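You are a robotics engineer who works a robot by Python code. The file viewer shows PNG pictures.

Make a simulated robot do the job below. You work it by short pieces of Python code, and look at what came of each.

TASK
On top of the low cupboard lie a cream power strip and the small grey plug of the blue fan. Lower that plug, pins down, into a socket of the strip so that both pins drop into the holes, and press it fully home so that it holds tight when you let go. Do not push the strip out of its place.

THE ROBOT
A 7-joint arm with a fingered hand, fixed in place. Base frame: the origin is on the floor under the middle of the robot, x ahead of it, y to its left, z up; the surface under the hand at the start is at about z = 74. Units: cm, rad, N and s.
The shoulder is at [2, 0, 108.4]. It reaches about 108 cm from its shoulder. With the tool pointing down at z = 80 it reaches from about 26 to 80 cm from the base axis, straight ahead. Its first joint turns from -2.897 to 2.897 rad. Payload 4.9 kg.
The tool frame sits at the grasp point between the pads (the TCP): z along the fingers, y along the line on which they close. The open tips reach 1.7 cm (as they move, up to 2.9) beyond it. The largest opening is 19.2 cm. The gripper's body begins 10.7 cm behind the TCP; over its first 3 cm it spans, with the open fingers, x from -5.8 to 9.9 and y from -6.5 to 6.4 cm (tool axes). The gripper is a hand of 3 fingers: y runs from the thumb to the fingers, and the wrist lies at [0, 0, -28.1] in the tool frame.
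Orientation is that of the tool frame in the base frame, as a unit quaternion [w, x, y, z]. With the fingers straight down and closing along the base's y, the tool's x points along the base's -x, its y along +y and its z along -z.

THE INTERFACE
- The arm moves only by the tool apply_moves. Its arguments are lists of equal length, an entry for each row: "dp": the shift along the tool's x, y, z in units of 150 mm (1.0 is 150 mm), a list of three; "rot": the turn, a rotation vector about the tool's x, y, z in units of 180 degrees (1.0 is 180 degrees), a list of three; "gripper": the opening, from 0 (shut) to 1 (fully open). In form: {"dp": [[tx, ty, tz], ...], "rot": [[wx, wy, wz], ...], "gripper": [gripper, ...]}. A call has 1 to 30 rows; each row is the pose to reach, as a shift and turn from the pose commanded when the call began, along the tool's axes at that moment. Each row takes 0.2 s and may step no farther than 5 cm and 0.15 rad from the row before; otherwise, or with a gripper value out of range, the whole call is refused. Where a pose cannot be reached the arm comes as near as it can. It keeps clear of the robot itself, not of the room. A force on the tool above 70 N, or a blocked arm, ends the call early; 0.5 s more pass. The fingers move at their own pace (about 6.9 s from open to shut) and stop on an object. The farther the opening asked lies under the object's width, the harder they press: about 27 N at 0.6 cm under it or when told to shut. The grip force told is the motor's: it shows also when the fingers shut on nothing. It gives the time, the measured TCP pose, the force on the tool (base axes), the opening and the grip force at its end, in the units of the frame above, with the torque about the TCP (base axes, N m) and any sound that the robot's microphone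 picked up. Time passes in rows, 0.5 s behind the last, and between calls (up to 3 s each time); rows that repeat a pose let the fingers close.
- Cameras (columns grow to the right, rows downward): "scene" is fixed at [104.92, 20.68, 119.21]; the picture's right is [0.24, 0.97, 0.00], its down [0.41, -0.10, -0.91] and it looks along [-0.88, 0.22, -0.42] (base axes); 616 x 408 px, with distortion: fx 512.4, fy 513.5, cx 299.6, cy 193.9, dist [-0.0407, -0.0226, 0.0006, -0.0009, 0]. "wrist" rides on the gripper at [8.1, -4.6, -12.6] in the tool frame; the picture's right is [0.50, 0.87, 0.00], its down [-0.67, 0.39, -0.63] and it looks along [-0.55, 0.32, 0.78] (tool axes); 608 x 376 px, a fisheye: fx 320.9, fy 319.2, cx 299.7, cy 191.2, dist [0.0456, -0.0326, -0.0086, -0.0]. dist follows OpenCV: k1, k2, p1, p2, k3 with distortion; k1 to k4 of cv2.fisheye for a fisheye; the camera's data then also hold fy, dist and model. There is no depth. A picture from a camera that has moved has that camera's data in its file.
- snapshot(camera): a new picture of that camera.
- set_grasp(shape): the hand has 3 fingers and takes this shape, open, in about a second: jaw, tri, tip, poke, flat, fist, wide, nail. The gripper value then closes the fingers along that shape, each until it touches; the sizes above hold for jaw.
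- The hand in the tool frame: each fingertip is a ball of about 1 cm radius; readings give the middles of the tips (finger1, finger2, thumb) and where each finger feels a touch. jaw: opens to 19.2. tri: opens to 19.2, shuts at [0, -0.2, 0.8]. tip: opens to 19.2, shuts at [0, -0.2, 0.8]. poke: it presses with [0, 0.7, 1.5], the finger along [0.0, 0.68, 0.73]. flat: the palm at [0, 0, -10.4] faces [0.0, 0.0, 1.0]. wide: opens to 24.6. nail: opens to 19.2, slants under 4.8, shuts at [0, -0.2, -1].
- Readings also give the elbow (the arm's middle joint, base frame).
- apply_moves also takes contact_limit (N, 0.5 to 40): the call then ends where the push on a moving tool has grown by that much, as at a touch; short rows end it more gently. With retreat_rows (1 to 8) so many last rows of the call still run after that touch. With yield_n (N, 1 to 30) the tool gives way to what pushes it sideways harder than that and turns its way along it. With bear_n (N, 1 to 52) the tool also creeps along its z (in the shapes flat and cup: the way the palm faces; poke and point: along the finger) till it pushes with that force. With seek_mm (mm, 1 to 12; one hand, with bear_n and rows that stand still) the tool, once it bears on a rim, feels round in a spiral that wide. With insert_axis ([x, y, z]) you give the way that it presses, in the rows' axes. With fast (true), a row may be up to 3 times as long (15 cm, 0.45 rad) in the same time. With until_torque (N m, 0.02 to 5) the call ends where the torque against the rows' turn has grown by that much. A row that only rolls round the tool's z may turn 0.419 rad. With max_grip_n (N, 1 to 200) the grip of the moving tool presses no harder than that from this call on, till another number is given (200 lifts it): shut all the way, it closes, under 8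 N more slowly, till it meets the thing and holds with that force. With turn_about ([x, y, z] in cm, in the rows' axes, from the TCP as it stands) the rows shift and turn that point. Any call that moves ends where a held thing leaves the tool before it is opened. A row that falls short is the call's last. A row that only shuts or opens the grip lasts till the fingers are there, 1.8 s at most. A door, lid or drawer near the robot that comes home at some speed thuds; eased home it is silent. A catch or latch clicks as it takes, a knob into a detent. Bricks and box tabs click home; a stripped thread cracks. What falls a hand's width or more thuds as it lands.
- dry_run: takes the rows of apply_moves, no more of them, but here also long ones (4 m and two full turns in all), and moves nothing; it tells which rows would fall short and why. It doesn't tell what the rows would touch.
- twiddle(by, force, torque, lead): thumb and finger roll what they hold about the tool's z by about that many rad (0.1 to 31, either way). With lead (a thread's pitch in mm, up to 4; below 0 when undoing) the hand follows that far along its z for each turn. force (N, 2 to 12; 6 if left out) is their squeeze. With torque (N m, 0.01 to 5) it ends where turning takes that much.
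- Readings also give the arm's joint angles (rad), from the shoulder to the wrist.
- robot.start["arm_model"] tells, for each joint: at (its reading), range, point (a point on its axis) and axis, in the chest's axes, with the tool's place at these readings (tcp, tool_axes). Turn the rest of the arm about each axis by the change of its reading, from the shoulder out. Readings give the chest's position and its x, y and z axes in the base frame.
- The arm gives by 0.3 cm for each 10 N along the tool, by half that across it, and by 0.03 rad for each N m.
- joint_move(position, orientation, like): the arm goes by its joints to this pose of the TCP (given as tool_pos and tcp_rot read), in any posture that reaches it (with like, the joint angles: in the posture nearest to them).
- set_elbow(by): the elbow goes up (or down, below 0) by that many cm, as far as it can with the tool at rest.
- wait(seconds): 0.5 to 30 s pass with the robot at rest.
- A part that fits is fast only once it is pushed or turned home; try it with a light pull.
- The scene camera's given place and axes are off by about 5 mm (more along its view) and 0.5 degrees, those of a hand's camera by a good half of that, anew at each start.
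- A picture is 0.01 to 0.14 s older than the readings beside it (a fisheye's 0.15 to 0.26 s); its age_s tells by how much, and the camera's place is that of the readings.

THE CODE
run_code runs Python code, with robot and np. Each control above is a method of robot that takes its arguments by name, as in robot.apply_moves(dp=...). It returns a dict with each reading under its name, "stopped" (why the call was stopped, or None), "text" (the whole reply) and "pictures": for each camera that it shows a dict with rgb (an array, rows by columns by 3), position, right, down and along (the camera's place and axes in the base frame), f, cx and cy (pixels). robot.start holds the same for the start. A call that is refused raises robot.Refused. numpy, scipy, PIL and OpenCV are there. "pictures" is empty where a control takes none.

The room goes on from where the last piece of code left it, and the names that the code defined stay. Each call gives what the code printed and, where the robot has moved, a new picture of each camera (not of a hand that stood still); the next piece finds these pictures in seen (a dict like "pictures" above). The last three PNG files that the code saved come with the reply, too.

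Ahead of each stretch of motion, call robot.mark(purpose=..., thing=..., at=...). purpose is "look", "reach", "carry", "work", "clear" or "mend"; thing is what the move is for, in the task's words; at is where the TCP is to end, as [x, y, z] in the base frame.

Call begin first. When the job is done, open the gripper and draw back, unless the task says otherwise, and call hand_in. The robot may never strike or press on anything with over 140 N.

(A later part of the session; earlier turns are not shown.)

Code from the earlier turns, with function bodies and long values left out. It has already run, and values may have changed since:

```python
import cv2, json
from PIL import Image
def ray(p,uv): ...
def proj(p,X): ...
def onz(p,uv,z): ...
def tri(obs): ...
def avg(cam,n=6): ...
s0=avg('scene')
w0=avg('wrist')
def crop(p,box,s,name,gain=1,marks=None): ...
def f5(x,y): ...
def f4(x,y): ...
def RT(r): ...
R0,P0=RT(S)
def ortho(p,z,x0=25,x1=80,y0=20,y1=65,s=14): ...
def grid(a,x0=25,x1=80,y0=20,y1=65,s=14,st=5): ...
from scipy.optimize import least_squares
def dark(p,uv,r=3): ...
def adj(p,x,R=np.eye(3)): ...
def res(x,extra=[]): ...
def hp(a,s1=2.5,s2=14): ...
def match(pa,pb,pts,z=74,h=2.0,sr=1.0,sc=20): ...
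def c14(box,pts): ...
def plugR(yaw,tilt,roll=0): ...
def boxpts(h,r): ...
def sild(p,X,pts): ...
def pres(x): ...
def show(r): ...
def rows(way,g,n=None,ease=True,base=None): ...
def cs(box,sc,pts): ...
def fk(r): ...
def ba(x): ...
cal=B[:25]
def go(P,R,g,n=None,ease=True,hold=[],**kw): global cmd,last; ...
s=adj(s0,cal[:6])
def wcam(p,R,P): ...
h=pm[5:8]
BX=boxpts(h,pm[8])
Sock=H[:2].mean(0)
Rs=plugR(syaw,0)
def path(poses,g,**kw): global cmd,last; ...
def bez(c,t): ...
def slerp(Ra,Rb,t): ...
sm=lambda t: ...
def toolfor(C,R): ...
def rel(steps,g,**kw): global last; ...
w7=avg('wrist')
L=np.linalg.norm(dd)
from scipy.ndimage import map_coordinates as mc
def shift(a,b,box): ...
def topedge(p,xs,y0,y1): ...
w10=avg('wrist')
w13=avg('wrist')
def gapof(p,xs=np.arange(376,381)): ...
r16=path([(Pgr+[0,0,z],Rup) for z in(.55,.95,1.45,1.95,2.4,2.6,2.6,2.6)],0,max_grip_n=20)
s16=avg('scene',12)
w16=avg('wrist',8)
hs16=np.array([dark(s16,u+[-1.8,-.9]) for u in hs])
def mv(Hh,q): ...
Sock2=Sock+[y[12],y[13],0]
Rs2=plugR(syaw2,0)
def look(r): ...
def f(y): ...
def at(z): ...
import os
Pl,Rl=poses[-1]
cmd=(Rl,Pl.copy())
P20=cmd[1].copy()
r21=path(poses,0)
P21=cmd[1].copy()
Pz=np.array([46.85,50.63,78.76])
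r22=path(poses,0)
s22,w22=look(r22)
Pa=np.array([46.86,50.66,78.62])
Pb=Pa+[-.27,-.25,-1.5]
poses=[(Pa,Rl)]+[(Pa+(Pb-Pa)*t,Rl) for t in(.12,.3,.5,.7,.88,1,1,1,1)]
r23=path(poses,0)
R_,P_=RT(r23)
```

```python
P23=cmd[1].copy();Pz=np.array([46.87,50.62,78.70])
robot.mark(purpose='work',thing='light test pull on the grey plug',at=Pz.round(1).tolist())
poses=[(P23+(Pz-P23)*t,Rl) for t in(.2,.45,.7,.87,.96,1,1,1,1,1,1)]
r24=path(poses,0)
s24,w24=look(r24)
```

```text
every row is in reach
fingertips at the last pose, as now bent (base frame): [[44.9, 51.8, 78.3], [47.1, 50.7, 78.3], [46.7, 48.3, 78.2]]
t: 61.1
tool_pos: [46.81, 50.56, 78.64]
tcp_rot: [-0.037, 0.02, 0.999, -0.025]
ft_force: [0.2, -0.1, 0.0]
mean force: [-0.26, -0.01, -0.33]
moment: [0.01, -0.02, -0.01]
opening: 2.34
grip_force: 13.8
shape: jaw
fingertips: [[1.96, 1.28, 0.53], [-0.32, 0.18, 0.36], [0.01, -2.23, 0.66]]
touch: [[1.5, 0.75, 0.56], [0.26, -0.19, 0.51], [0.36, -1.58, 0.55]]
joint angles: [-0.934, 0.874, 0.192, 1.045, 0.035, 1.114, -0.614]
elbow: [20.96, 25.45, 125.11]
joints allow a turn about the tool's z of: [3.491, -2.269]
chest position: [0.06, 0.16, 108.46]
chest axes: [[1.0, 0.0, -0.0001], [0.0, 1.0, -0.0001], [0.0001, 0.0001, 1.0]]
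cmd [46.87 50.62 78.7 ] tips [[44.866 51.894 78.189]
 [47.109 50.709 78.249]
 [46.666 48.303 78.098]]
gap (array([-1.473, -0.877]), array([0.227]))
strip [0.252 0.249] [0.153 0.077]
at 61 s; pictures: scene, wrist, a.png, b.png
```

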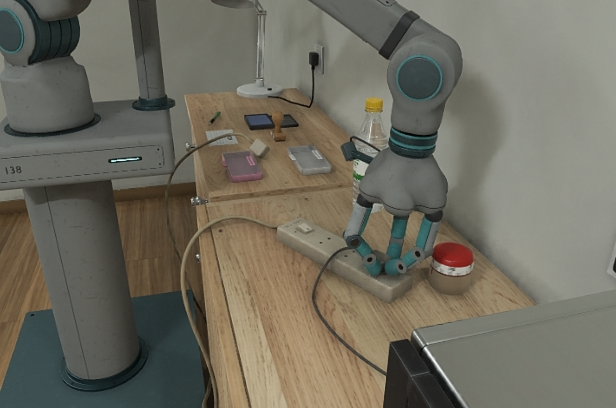

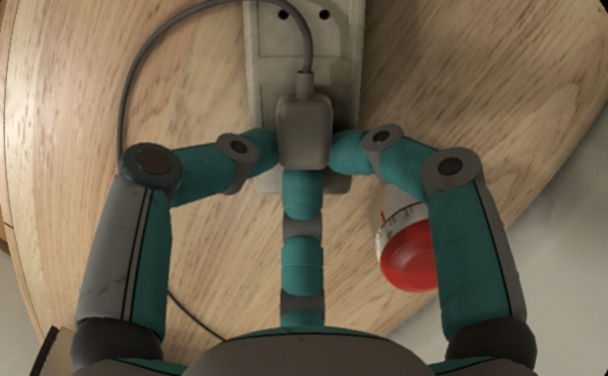

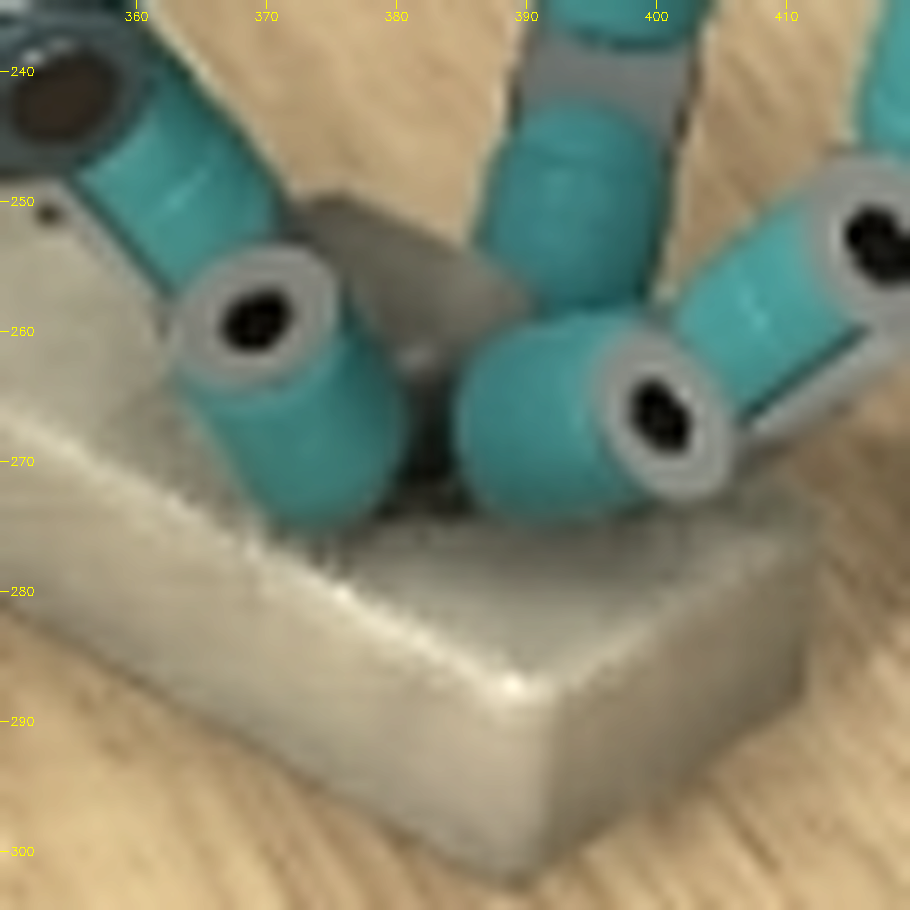

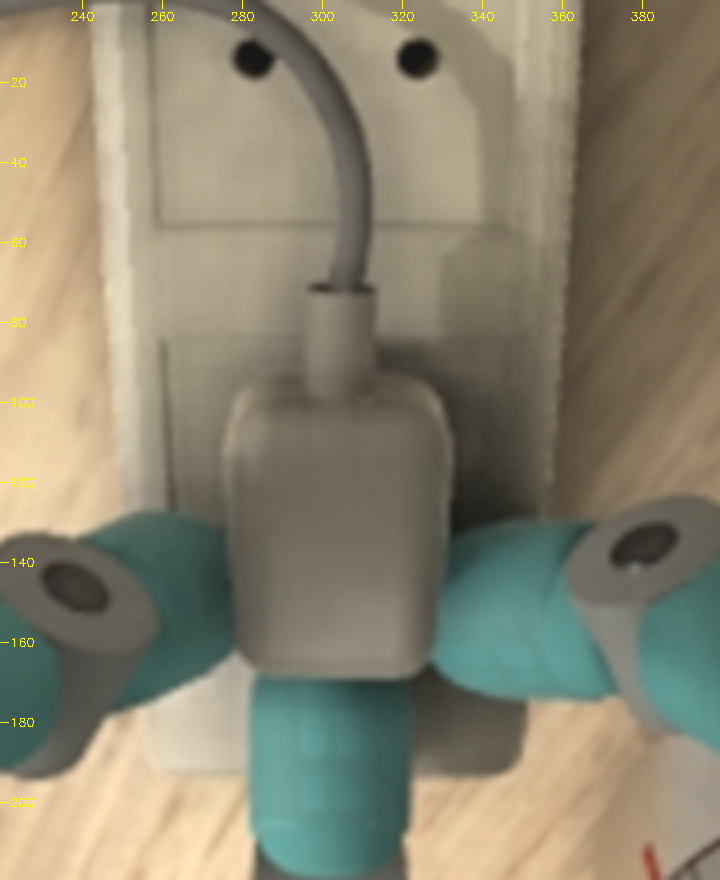

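```python
P24=cmd[1].copy()
poses=[(P24+[0,0,z],Rl) for z in(.06,.12,.16,.16,.16,.16,.16)]
r25=path(poses,0)
s25,w25=look(r25)
```

```text
every row is in reach
fingertips at the last pose, as now bent (base frame): [[44.9, 51.9, 78.4], [47.1, 50.7, 78.5], [46.7, 48.3, 78.4]]
t: 62.6
tool_pos: [46.83, 50.52, 78.9]
tcp_rot: [-0.037, 0.02, 0.999, -0.025]
ft_force: [0.0, -0.5, -0.1]
mean force: [-0.27, 0.01, -0.59]
moment: [0.0, 0.01, 0.03]
opening: 2.34
grip_force: 14.2
shape: jaw
fingertips: [[1.96, 1.28, 0.53], [-0.32, 0.18, 0.36], [0.01, -2.23, 0.66]]
touch: [[1.52, 0.67, 0.68], [0.3, -0.2, 0.52], [0.31, -1.57, 0.63]]
joint angles: [-0.934, 0.873, 0.192, 1.045, 0.035, 1.117, -0.614]
elbow: [20.79, 25.56, 125.32]
joints allow a turn about the tool's z of: [3.491, -2.269]
chest position: [0.06, 0.16, 108.46]
chest axes: [[1.0, 0.0, -0.0001], [0.0, 1.0, -0.0001], [0.0001, 0.0001, 1.0]]
cmd [46.87 50.62 78.86] tips [[44.886 51.854 78.449]
 [47.129 50.669 78.509]
 [46.686 48.263 78.358]]
gap (array([-1.445, -0.732]), array([0.47]))
strip [0.271 0.335] [0.147 0.078]
at 63 s; pictures: scene, wrist, a.png, b.png
```

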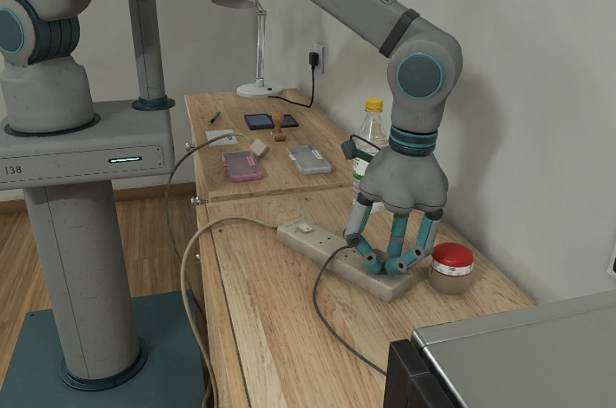

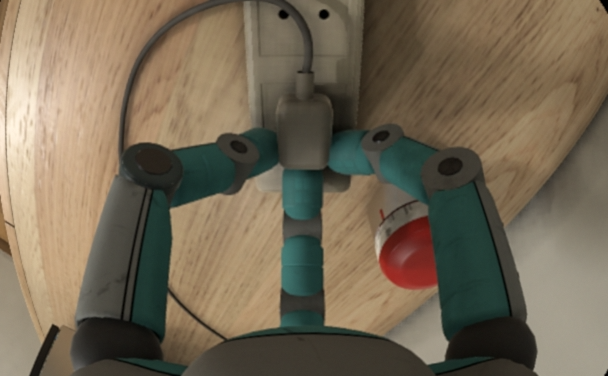

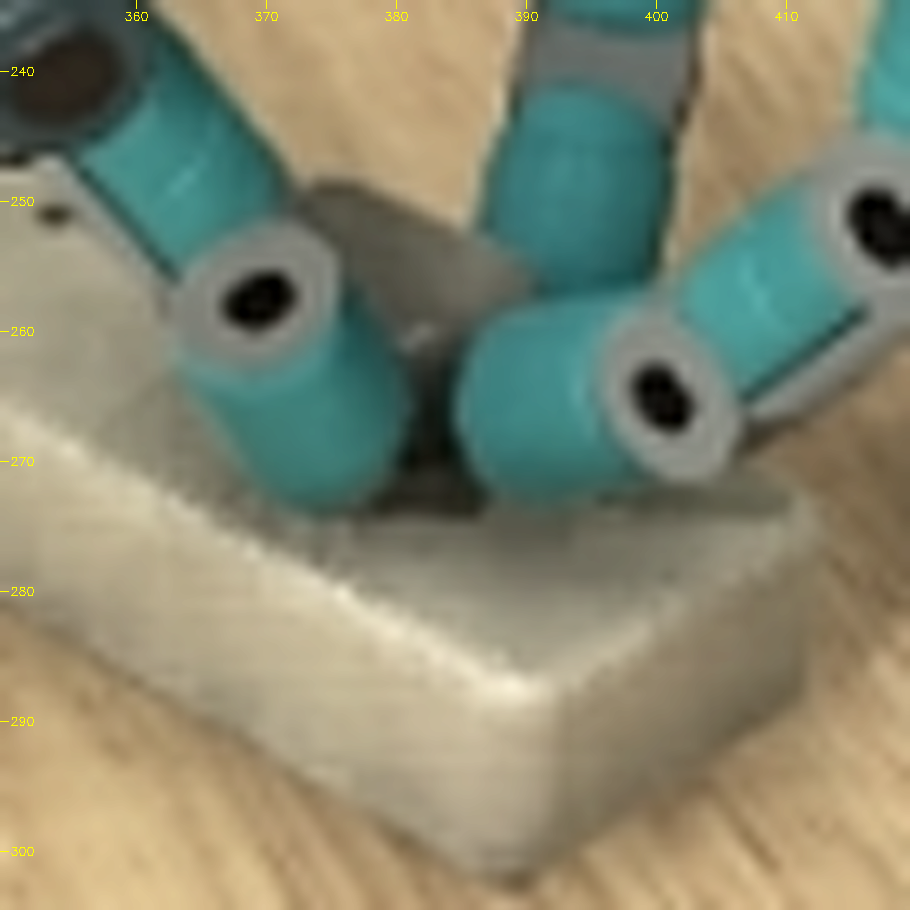

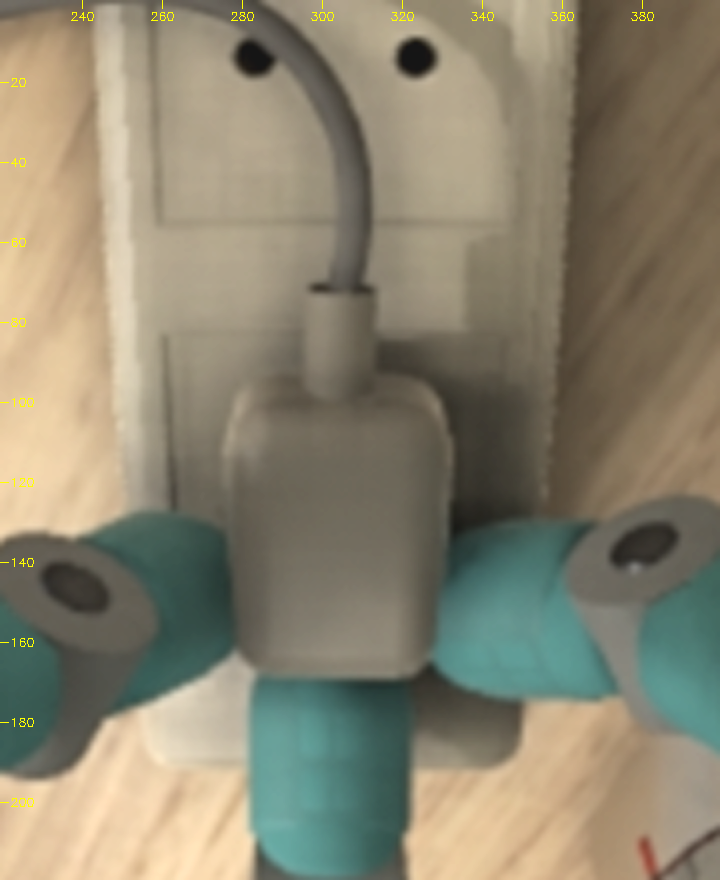

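```python
def shift(a,b,box,x0=(0.1,.1)):
    A=np.log(a['rgb'].astype(float).mean(2)+5);Bq=np.log(b['rgb'].astype(float).mean(2)+5)
    f_=lambda I:cv2.GaussianBlur(I,(0,0),.7)-cv2.GaussianBlur(I,(0,0),2.5);A=f_(A);Bq=f_(Bq)
    Y,X=np.mgrid[box[1]:box[3],box[0]:box[2]]
    return least_squares(lambda x:(mc(Bq,[Y+x[1],X+x[0]],order=3)-x[2]*A[Y,X]).ravel(),[*x0,1],diff_step=1e-3,loss='soft_l1',f_scale=.02).x[:2]
allS={k:globals()['s%d'%k] for k in(3,5,6,7,8,9,10,11,12,13,14,15,16,17,18,19,20,21,22,23,24,25)}
for k,p in allS.items():
    a=shift(s0,p,(282,220,316,238));b=shift(s0,p,(372,292,400,304));c=shift(s0,p,(380,283,402,296))
    try:
        e=topedge(p,np.arange(376,382),238,260);ey=e[:,1].mean();gp=least_squares(lambda z:sild(s,BX@Rs.T+Sock+[0,0,h[2]+z[0]],e-b*.97),[.2]).x
    except Exception: ey=gp=None
    print(k,a,b,c,ey,gp)
ims=[]
for k in(10,12,13,21):
    p=allS[k];a=p['rgb'][245:285,358:400].astype(float);a=np.clip((a/np.percentile(a,98))**.8*255,0,255).astype(np.uint8);ims.append(cv2.resize(a,None,fx=14,fy=14,interpolation=cv2.INTER_LANCZOS4))
Image.fromarray(np.vstack([np.hstack(ims[:2]),np.hstack(ims[2:])])).save('a.png')
```

```text
3 [-0.055  0.005] [-0.014  0.051] [-0.054  0.125] None None
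5 [0.022 0.041] [0.049 0.127] [0.132 0.521] 250.29896638630774 [0.313]
6 [1.044 0.13 ] [0.648 0.375] [1.346 0.793] 250.37832514434436 [0.309]
7 [0.443 0.047] [0.589 0.423] [0.671 0.54 ] 250.59596994535522 [0.285]
8 [-0.332 -0.36 ] [-0.421 -0.473] [-0.292 -0.122] 249.87283282005185 [0.317]
9 [-0.303 -0.36 ] [-0.484 -0.545] [-0.259  0.036] 250.57254098360656 [0.192]
10 [-1.336 -0.98 ] [-1.636 -1.704] [-2.355 -1.139] 253.28556390977442 [-0.361]
11 [-1.142 -0.783] [-1.743 -1.402] [-2.046 -0.86 ] None None
12 [-1.124 -0.791] [-1.696 -1.433] [-2.035 -0.924] 251.4956975772765 [0.01]
13 [-1.164 -0.918] [-1.664 -1.757] [-2.214 -0.812] 250.50628016977657 [0.097]
14 [-1.152 -0.884] [-1.714 -1.478] [-2.026 -0.799] 250.2726217468634 [0.185]
15 [-1.151 -0.873] [-1.719 -1.552] [-2.033 -0.83 ] 248.57759286461888 [0.454]
16 [-1.103 -0.925] [-1.546 -1.886] [-1.682 -1.253] 243.293693679022 [1.269]
17 [-1.027 -0.894] [-1.641 -1.655] [-1.752 -0.99 ] 241.79368153364632 [1.554]
18 [-1.05  -0.903] [-1.479 -1.785] [-1.669 -1.098] None None
19 [-0.946 -0.859] [-1.588 -1.523] [-1.677 -0.771] 249.5498436748437 [0.287]
20 [-0.951 -0.832] [-1.353 -1.716] [-1.55  -0.773] 250.76446991471963 [0.036]
21 [-0.903 -0.812] [-1.336 -1.65 ] [-1.597 -0.78 ] 250.81353074563162 [0.036]
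22 [-0.929 -0.85 ] [-1.557 -1.511] [-1.679 -0.706] 249.9485575368818 [0.221]
23 [-0.869 -0.833] [-1.481 -1.471] [-1.773 -0.692] 250.75432110024485 [0.087]
24 [-0.909 -0.859] [-1.358 -1.644] [-1.601 -0.825] 250.45098039215682 [0.1]
25 [-0.891 -0.84 ] [-1.455 -1.458] [-1.525 -0.746] 249.12720517061882 [0.357]
at 63 s; pictures: a.png
```

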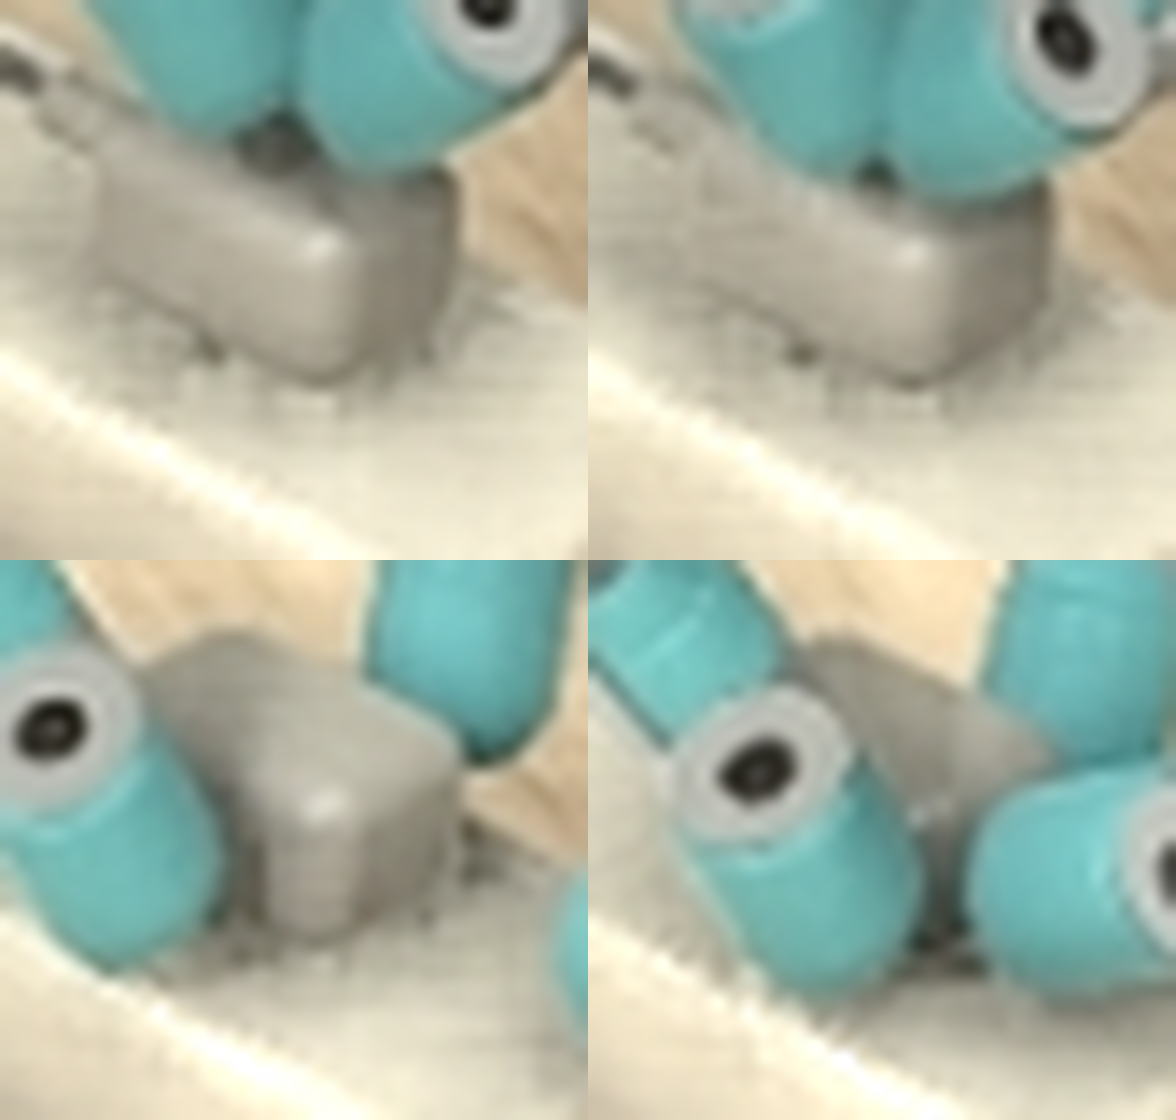

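```python
R25,P25=RT(r25);v=wcam(w25,R25,P25)
kw=dict(x0=20,x1=90,y0=20,y1=75,s=10)
Image.fromarray(np.hstack([grid(ortho(adj(s25,cal[:6]),74.3,**kw),**kw),grid(ortho(wcam(w16,*RT(r16)),74.3,**kw),**kw)])).save('a.png')
Image.fromarray(np.hstack([grid(ortho(wcam(w0,R0,P0),74.3,**kw),**kw),grid(ortho(v,74.3,**kw),**kw)])).save('b.png')
for k in(18,19,21,22,24,25):
    p=globals()['w%d'%k];print(k,dark(p,(323,13),8))
print(L)
```

```text
18 [320.928  15.015]
19 [322.107  12.863]
21 [324.07   13.211]
22 [323.705  14.557]
24 [324.25   13.907]
25 [323.564  13.879]
5.506151750945732
at 63 s; pictures: a.png, b.png
```

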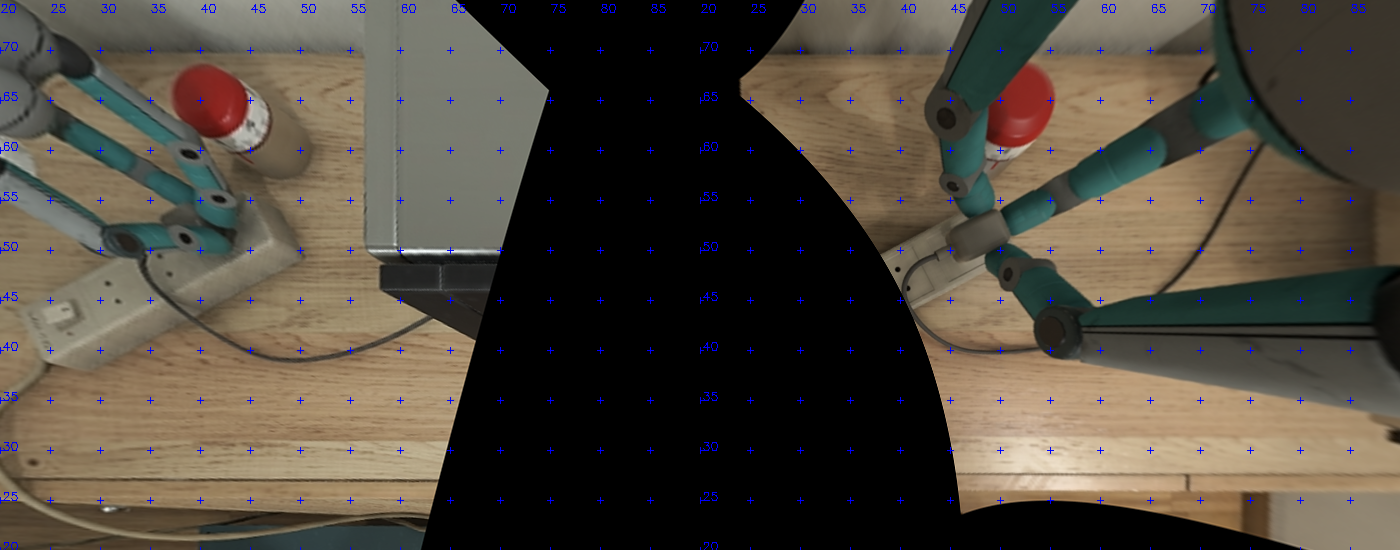

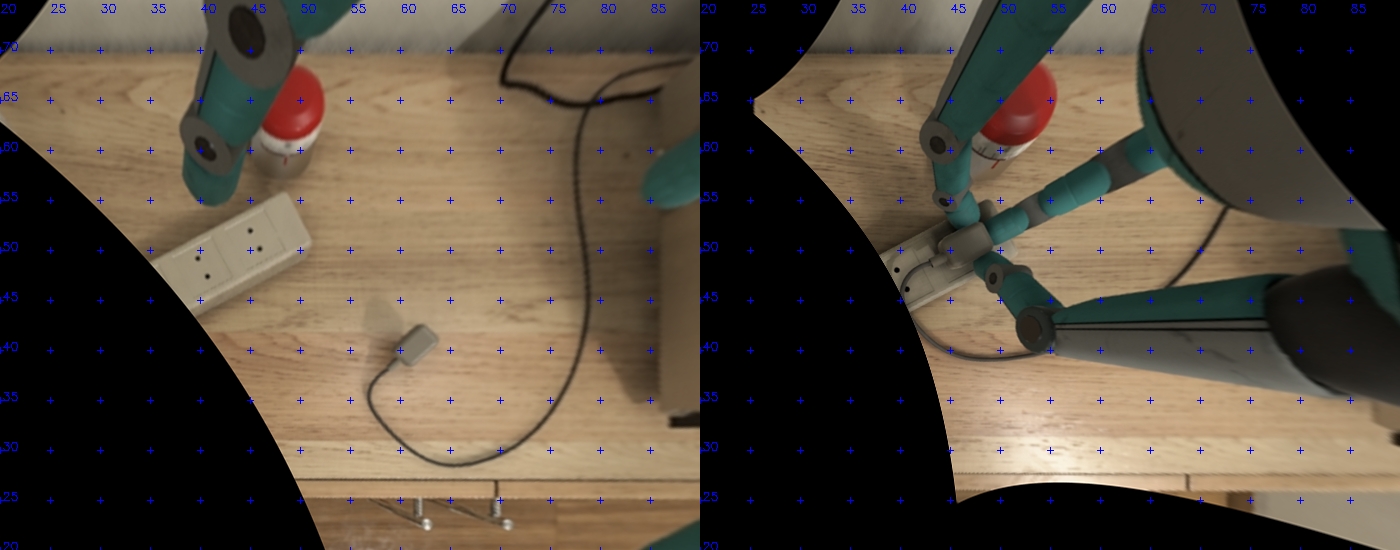

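```python
Pc=cmd[1].copy();Pseat=np.array([46.86,50.63,78.6])-Rs2[:,0]*L;Ph=Pseat+[0,0,2.35]
c=[Pc+[0,0,1.7],Pc+[0,0,5.5],Ph+[0,0,3.4],Ph]
poses=[(Pc+[0,0,z],Rl) for z in(.25,.85,1.7)]+[(bez(c,t),Rl) for t in(.1,.22,.36,.5,.63,.75,.85,.93,.98,1)]
robot.mark(purpose='mend',thing='lift the grey plug clear and take it to the middle socket',at=Ph.round(1).tolist())
r26=path(poses,0)
s26=avg('scene',16);w26=avg('wrist',8)
crop(s26,(329,215,379,265),20,'a.png',2.0)
crop(w26,(262,65,352,180),9,'b.png',1.8)
print(dark(w26,(320,15),7),dark(w26,(284,15),7),[dark(s26,u) for u in hs16[2:4]],hs16[2:4])
```

```text
every row is in reach
fingertips at the last pose, as now bent (base frame): [[40.0, 49.3, 80.5], [42.2, 48.1, 80.6], [41.8, 45.7, 80.5]]
t: 65.5
tool_pos: [41.97, 47.81, 80.99]
tcp_rot: [-0.037, 0.02, 0.999, -0.025]
ft_force: [0.3, -0.8, -0.4]
moment: [0.01, 0.0, 0.0]
opening: 2.34
grip_force: 13.7
shape: jaw
fingertips: [[1.96, 1.28, 0.53], [-0.32, 0.18, 0.36], [0.01, -2.23, 0.66]]
touch: [[1.51, 0.73, 0.57], [0.33, -0.08, 0.51], [0.3, -1.59, 0.65]]
joint angles: [-0.97, 0.663, 0.26, 1.265, 0.04, 1.037, -0.583]
elbow: [17.75, 22.93, 130.32]
joints allow a turn about the tool's z of: [3.491, -2.269]
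chest position: [0.06, 0.16, 108.46]
chest axes: [[1.0, 0.0, -0.0001], [0.0, 1.0, -0.0001], [0.0001, 0.0001, 1.0]]
[321.625  12.022] [286.202  11.992] [array([345.978, 254.794]), array([354.326, 250.791])] [[345.178 255.539]
 [353.608 251.021]]
at 66 s; pictures: scene, wrist, a.png, b.png
```

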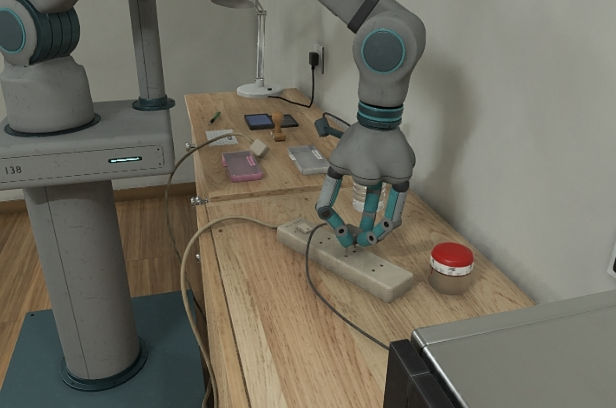

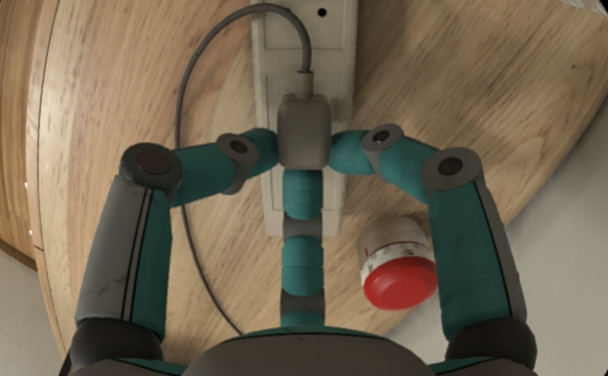

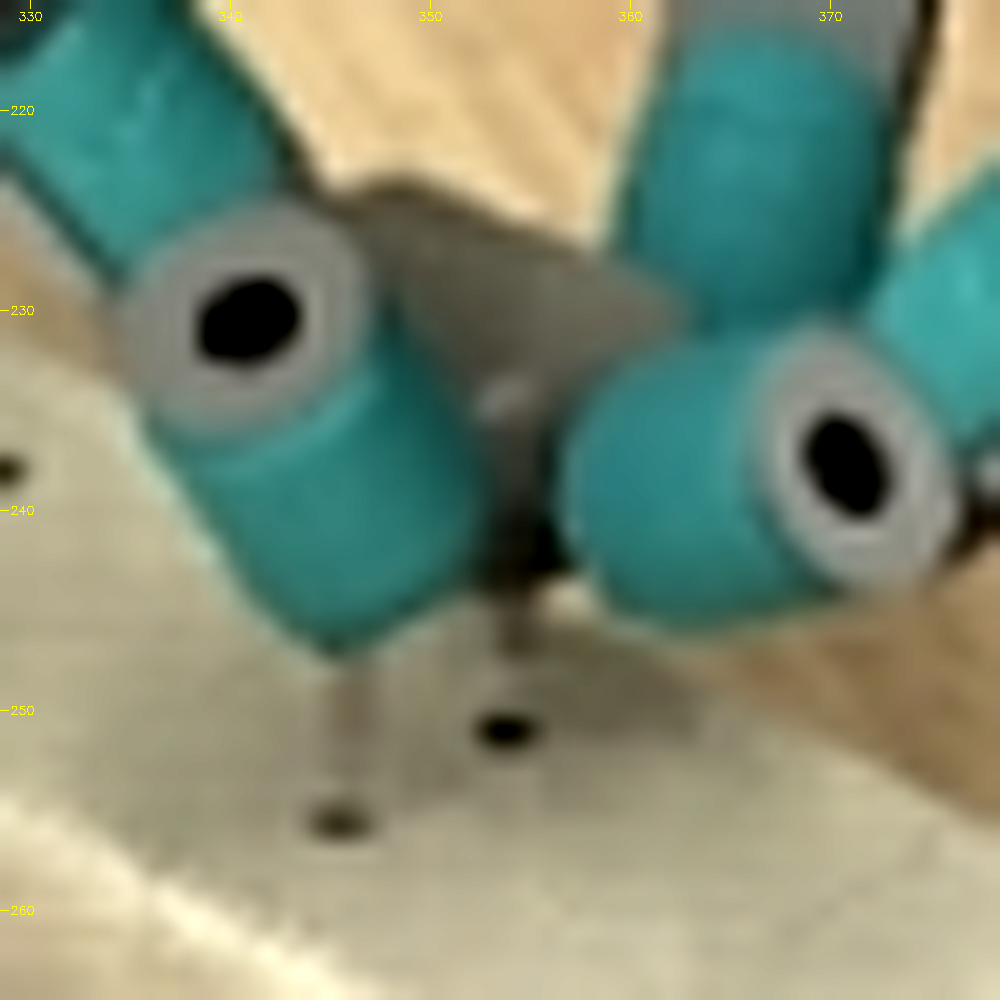

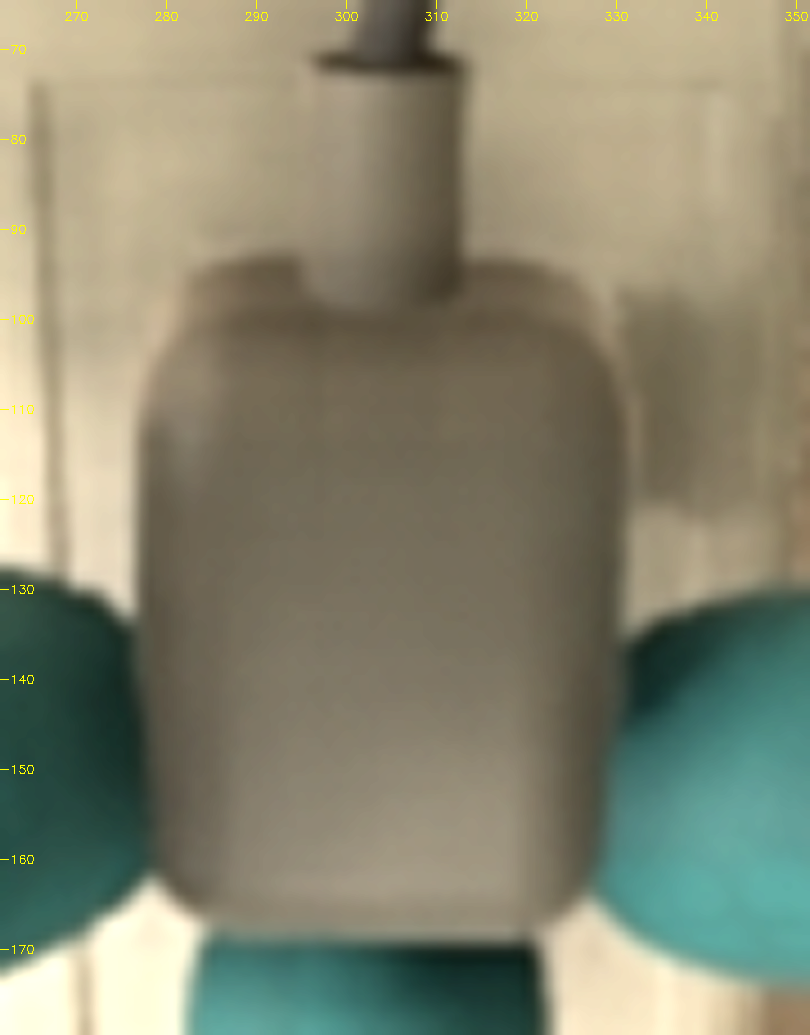

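```python
for k,z in((18,80.28),(19,78.82),(20,78.58),(21,78.55),(22,78.76),(24,78.67),(25,78.88),(26,80.95)):
    p=globals()['w%d'%k];v=wcam(p,Rl,np.array([0,0,z]));u=dark(p,(322,13),7)
    X=onz(v,u,76.76)@Rs2
    print(k,u,X)
crop(w26,(240,0,370,130),8,'b.png',1.6)
```

```text
18 [320.929  15.017] [-7.501  0.988 76.76 ]
19 [322.107  12.864] [-7.678  0.963 76.76 ]
20 [324.202  13.435] [-7.662  1.045 76.76 ]
21 [323.947  13.321] [-7.669  1.031 76.76 ]
22 [323.673  14.588] [-7.598  1.033 76.76 ]
24 [324.207  13.956] [-7.633  1.051 76.76 ]
25 [323.522  13.92 ] [-7.625  1.033 76.76 ]
26 [321.625  12.022] [-7.633  1.059 76.76 ]
at 66 s; pictures: b.png
```

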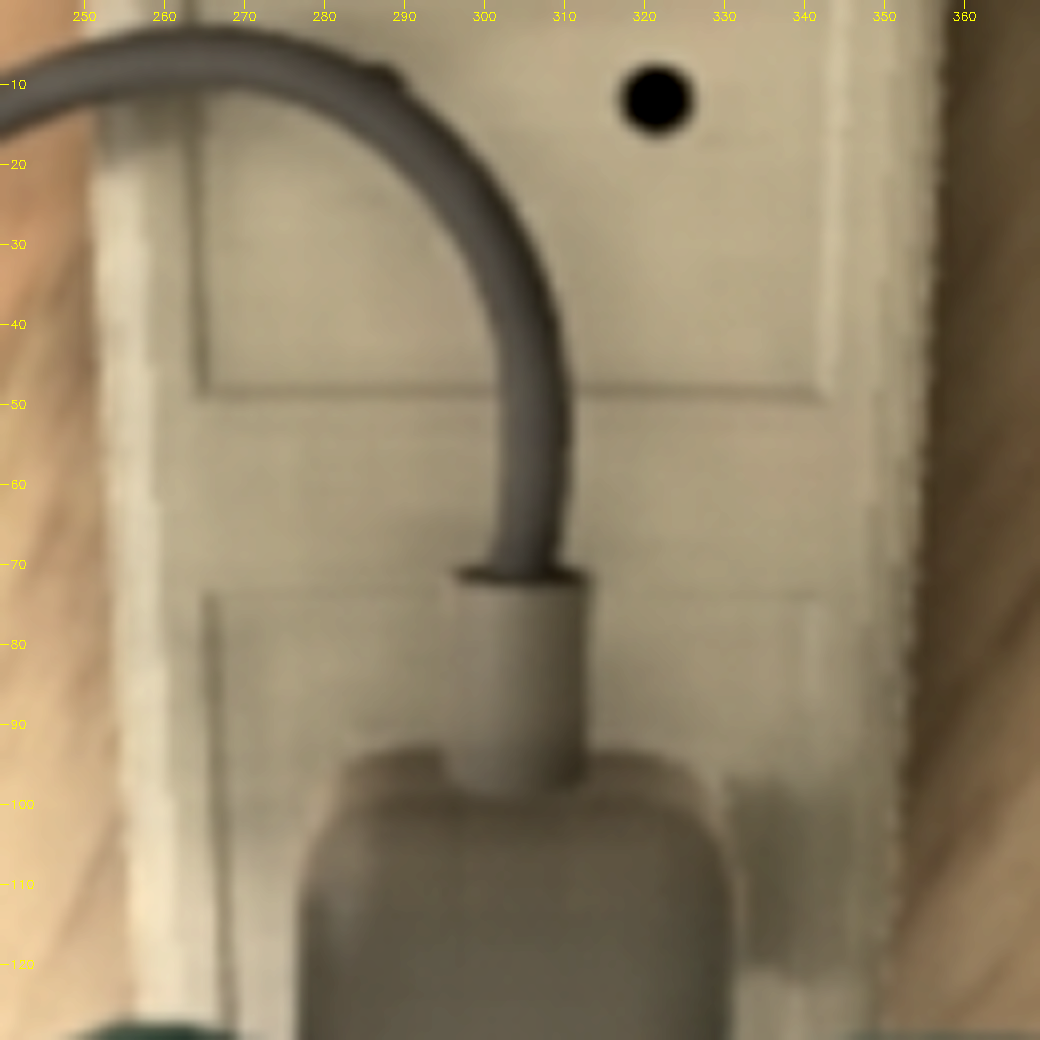

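```python
Pseat=Pseat-Rs2[:,0]*.025
robot.mark(purpose='work',thing='grey plug into the middle socket, pressed home',at=Pseat.round(1).tolist())
poses=[(Pseat+[0,0,z],Rl) for z in(2.2,2.0,1.8,1.65,1.5,1.3,1.05,.8,.55,.32,.15,.05,.05,.05)]
r27=path(poses,0,contact_limit=4)
Sock3=Sock2-Rs2[:,0]*(L-.03)
def look(r):
    a=avg('scene',10);b=avg('wrist');R_,P_=RT(r)
    print('cmd',cmd[1],'tips z',(np.array(r['fingertips'])@R_.T+P_)[:,2])
    sh=shift(s26,a,(282,220,304,238));print('strip',sh,shift(s26,a,(368,261,386,274)),shift(s26,a,(372,283,402,304)))
    try:
        e=topedge(a,np.arange(349,355),226,246);print('edge',e[:,1].mean(),least_squares(lambda z:sild(s,BX@Rs2.T+Sock3+[0,0,h[2]+z[0]],e-sh),[.2]).x)
    except Exception as e: print(e)
    crop(a,(320,218,395,288),12,'a.png',1.6);crop(b,(220,0,400,220),4,'b.png',1.3)
    return a,b
s27,w27=look(r27)
```

```text
every row is in reach
fingertips at the last pose, as now bent (base frame): [[40.0, 49.3, 78.2], [42.2, 48.1, 78.3], [41.8, 45.7, 78.2]]
t: 67.5
tool_pos: [42.08, 47.94, 80.18]
tcp_rot: [-0.037, 0.02, 0.999, -0.025]
ft_force: [0.2, 0.2, 0.9]
moment: [-0.01, 0.06, 0.0]
opening: 2.34
grip_force: 17.8
shape: jaw
fingertips: [[1.9, 1.13, 0.61], [-0.32, 0.18, 0.36], [0.01, -2.23, 0.66]]
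touch: [[1.49, 0.71, 0.57], [0.33, -0.15, 0.45], [0.3, -1.58, 0.53]]
joint angles: [-0.97, 0.674, 0.264, 1.26, 0.04, 1.026, -0.583]
elbow: [18.08, 23.23, 129.87]
joints allow a turn about the tool's z of: [3.491, -2.269]
chest position: [0.05, 0.16, 108.46]
chest axes: [[1.0, 0.0, 0.0], [0.0, 1.0, -0.0001], [0.0, 0.0001, 1.0]]
stopped in row 7: the force on the tool changed by as much as was asked; the commanded pose now lies on the row's line, as far along as the tool got
cmd [42.08 47.94 80.18] tips z [79.653 79.789 79.638]
strip [-0.015 -0.013] [-0.004  0.008] [ 0.058 -0.1  ]
operands could not be broadcast together with shapes (0,) (5,)
at 67 s; pictures: scene, wrist, a.png, b.png
```

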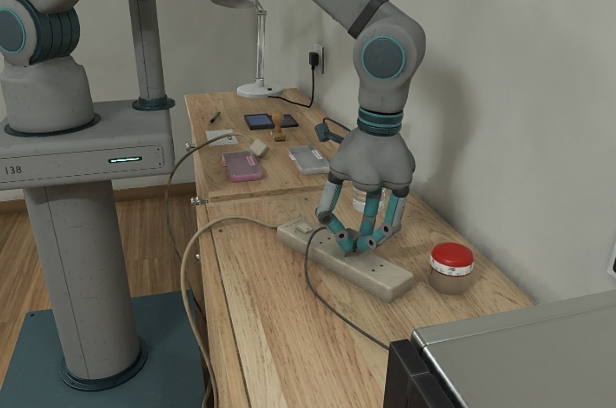

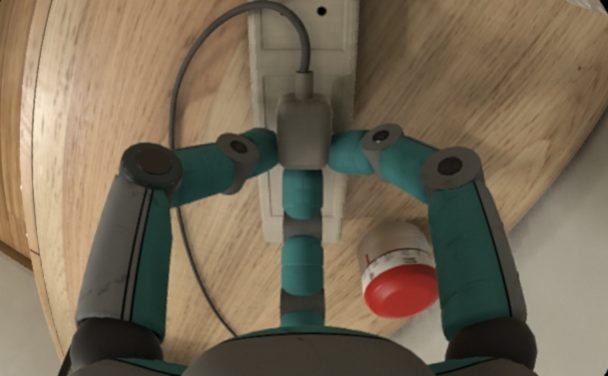

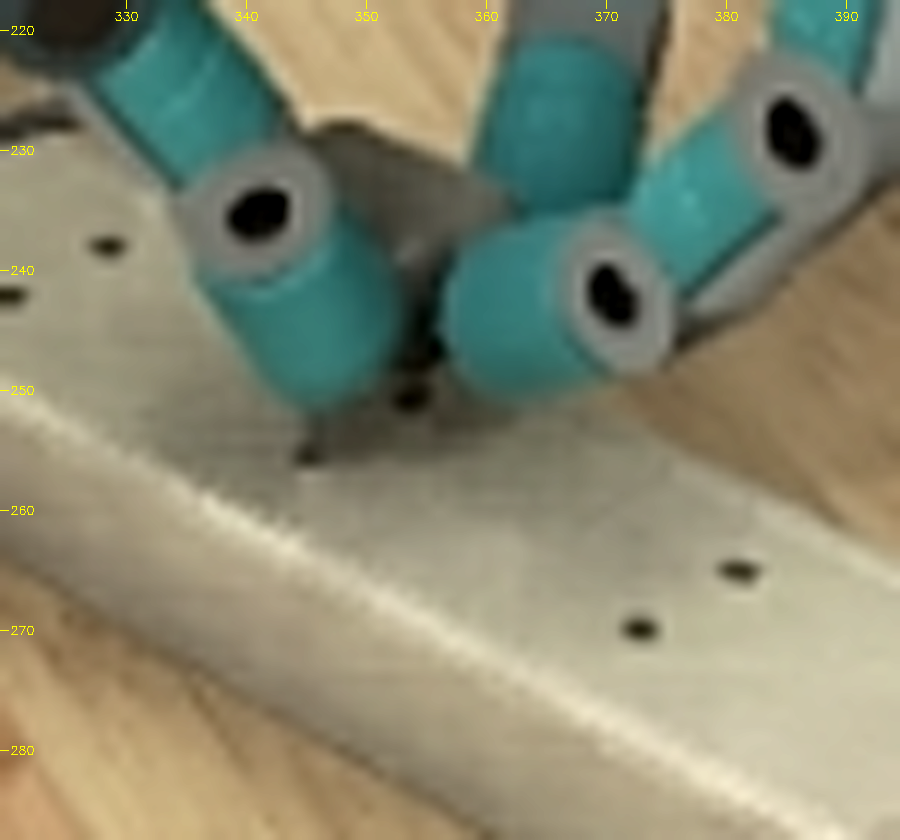

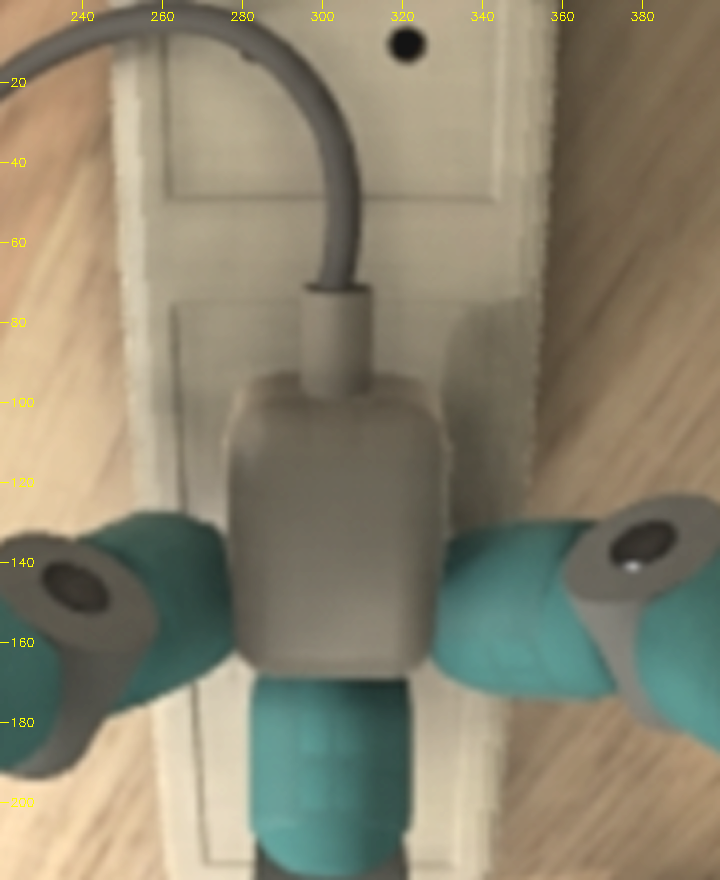

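```python
def holepos(p,z):
    v=wcam(p,Rl,np.array([0,0,z]));u=dark(p,(322,12),7);return u,onz(v,u,76.76)@Rs2
print(holepos(w27,80.25))
s27=avg('scene',16);ims=[]
for p in(s16,s26,s27):
    crop(p,(338,242,360,262),22,'t.png',2.5);ims.append(np.array(Image.open('t.png')))
os.remove('t.png');Image.fromarray(np.hstack(ims)).save('a.png')
```

```text
(array([321.283,  10.699]), array([-7.731,  1.002, 76.76 ]))
at 67 s; pictures: a.png
```

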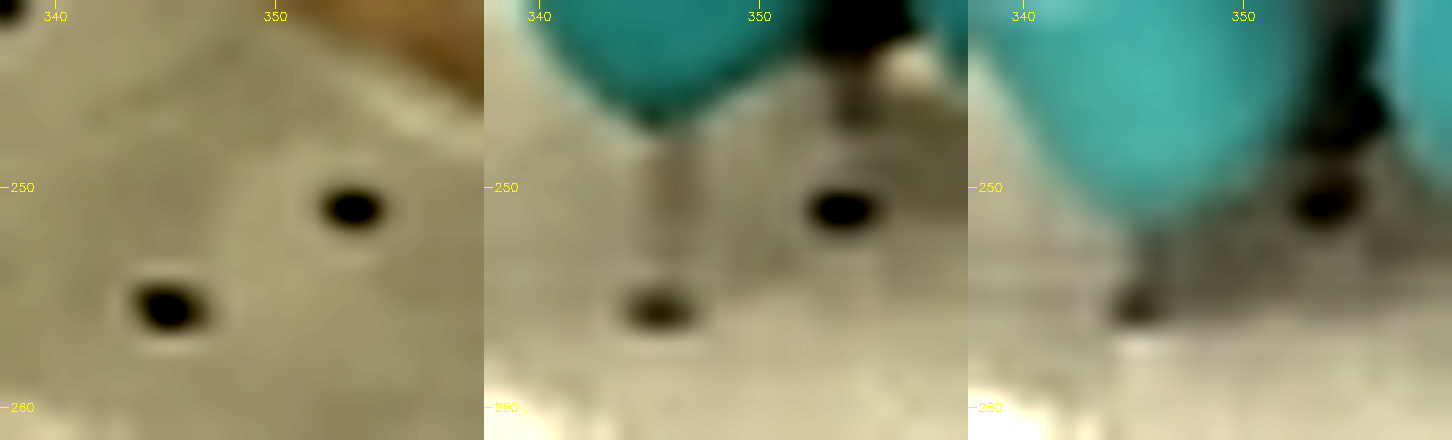

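```python
Pl=Pseat.copy();Pl[2]=80.2;cmd=(Rl,Pl.copy())
d_=Rs2@[-.1,-.04,0];Pseat=Pseat+d_
poses=[(Pl+d_*a+[0,0,z],Rl) for a,z in[(.3,.07),(.8,.09),(1,.04),(1,-.06),(1,-.17),(1,-.3),(1,-.48),(1,-.72),(1,-.98),(1,-1.2),(1,-1.38),(1,-1.48),(1,-1.48),(1,-1.48)]]
r28=path(poses,0,contact_limit=4)
s28,w28=look(r28);print(holepos(w28,cmd[1][2]))
```

```text
every row is in reach
fingertips at the last pose, as now bent (base frame): [[39.9, 49.1, 78.2], [42.1, 48.0, 78.3], [41.7, 45.6, 78.2]]
t: 70.4
tool_pos: [41.79, 47.83, 78.76]
tcp_rot: [-0.037, 0.02, 0.999, -0.025]
ft_force: [0.1, -0.7, 0.5]
mean force: [0.35, 0.18, 0.19]
moment: [0.02, 0.01, 0.0]
opening: 2.28
grip_force: 13.7
shape: jaw
fingertips: [[1.9, 1.13, 0.61], [-0.32, 0.18, 0.36], [-0.07, -2.29, 0.74]]
touch: [[1.5, 0.56, 0.58], [0.25, -0.22, 0.53], [0.3, -1.71, 0.68]]
joint angles: [-0.97, 0.689, 0.274, 1.26, 0.04, 1.002, -0.585]
elbow: [17.93, 23.57, 129.59]
joints allow a turn about the tool's z of: [3.491, -2.269]
chest position: [0.06, 0.16, 108.46]
chest axes: [[1.0, 0.0, -0.0001], [0.0, 1.0, -0.0001], [0.0001, 0.0001, 1.0]]
cmd [41.914 47.937 78.72 ] tips z [78.233 78.369 78.136]
strip [ 0.017 -0.025] [ 0.022 -0.012] [ 0.125 -0.061]
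edge 237.2975399863261 [0.188]
(array([325.197,  15.341]), array([-7.565,  1.101, 76.76 ]))
at 70 s; pictures: scene, wrist, a.png, b.png
```

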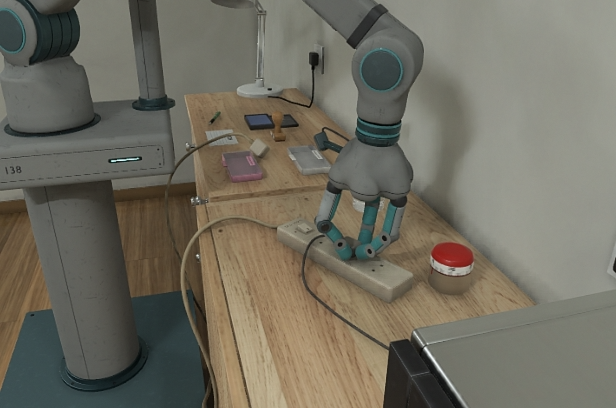

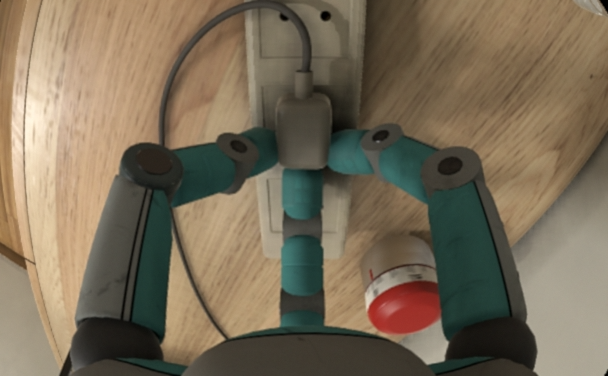

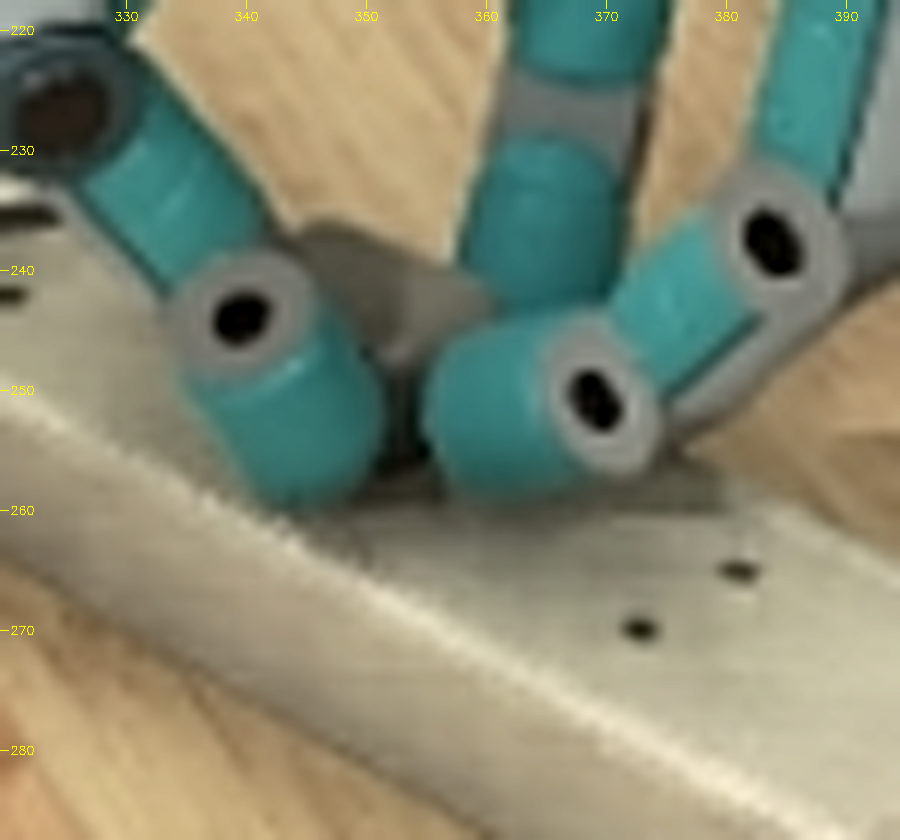

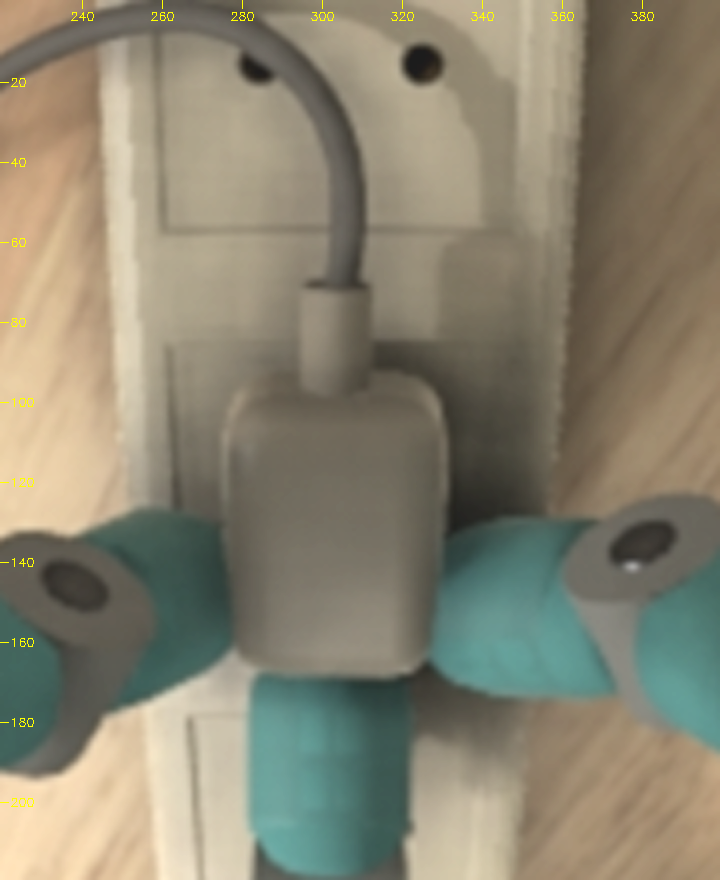

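```python
w28=avg('wrist',20);ims=[]
for p in(w28,w25,w22,w13,w7,w10):
    u=dark(p,(322,15) if p in (None,) else ((322,15) if any(p is q for q in(w28,w25,w22,w13)) else (321,35)),8).round().astype(int)
    a=p['rgb'][u[1]-10:u[1]+10,u[0]-10:u[0]+10].astype(float);a=(255*(a/170).clip(0,1)**.6).astype(np.uint8);ims.append(cv2.resize(a,None,fx=20,fy=20,interpolation=cv2.INTER_CUBIC))
Image.fromarray(np.vstack([np.hstack(ims[:3]),np.hstack(ims[3:])])).save('a.png')
```

```text
at 70 s; pictures: a.png
```

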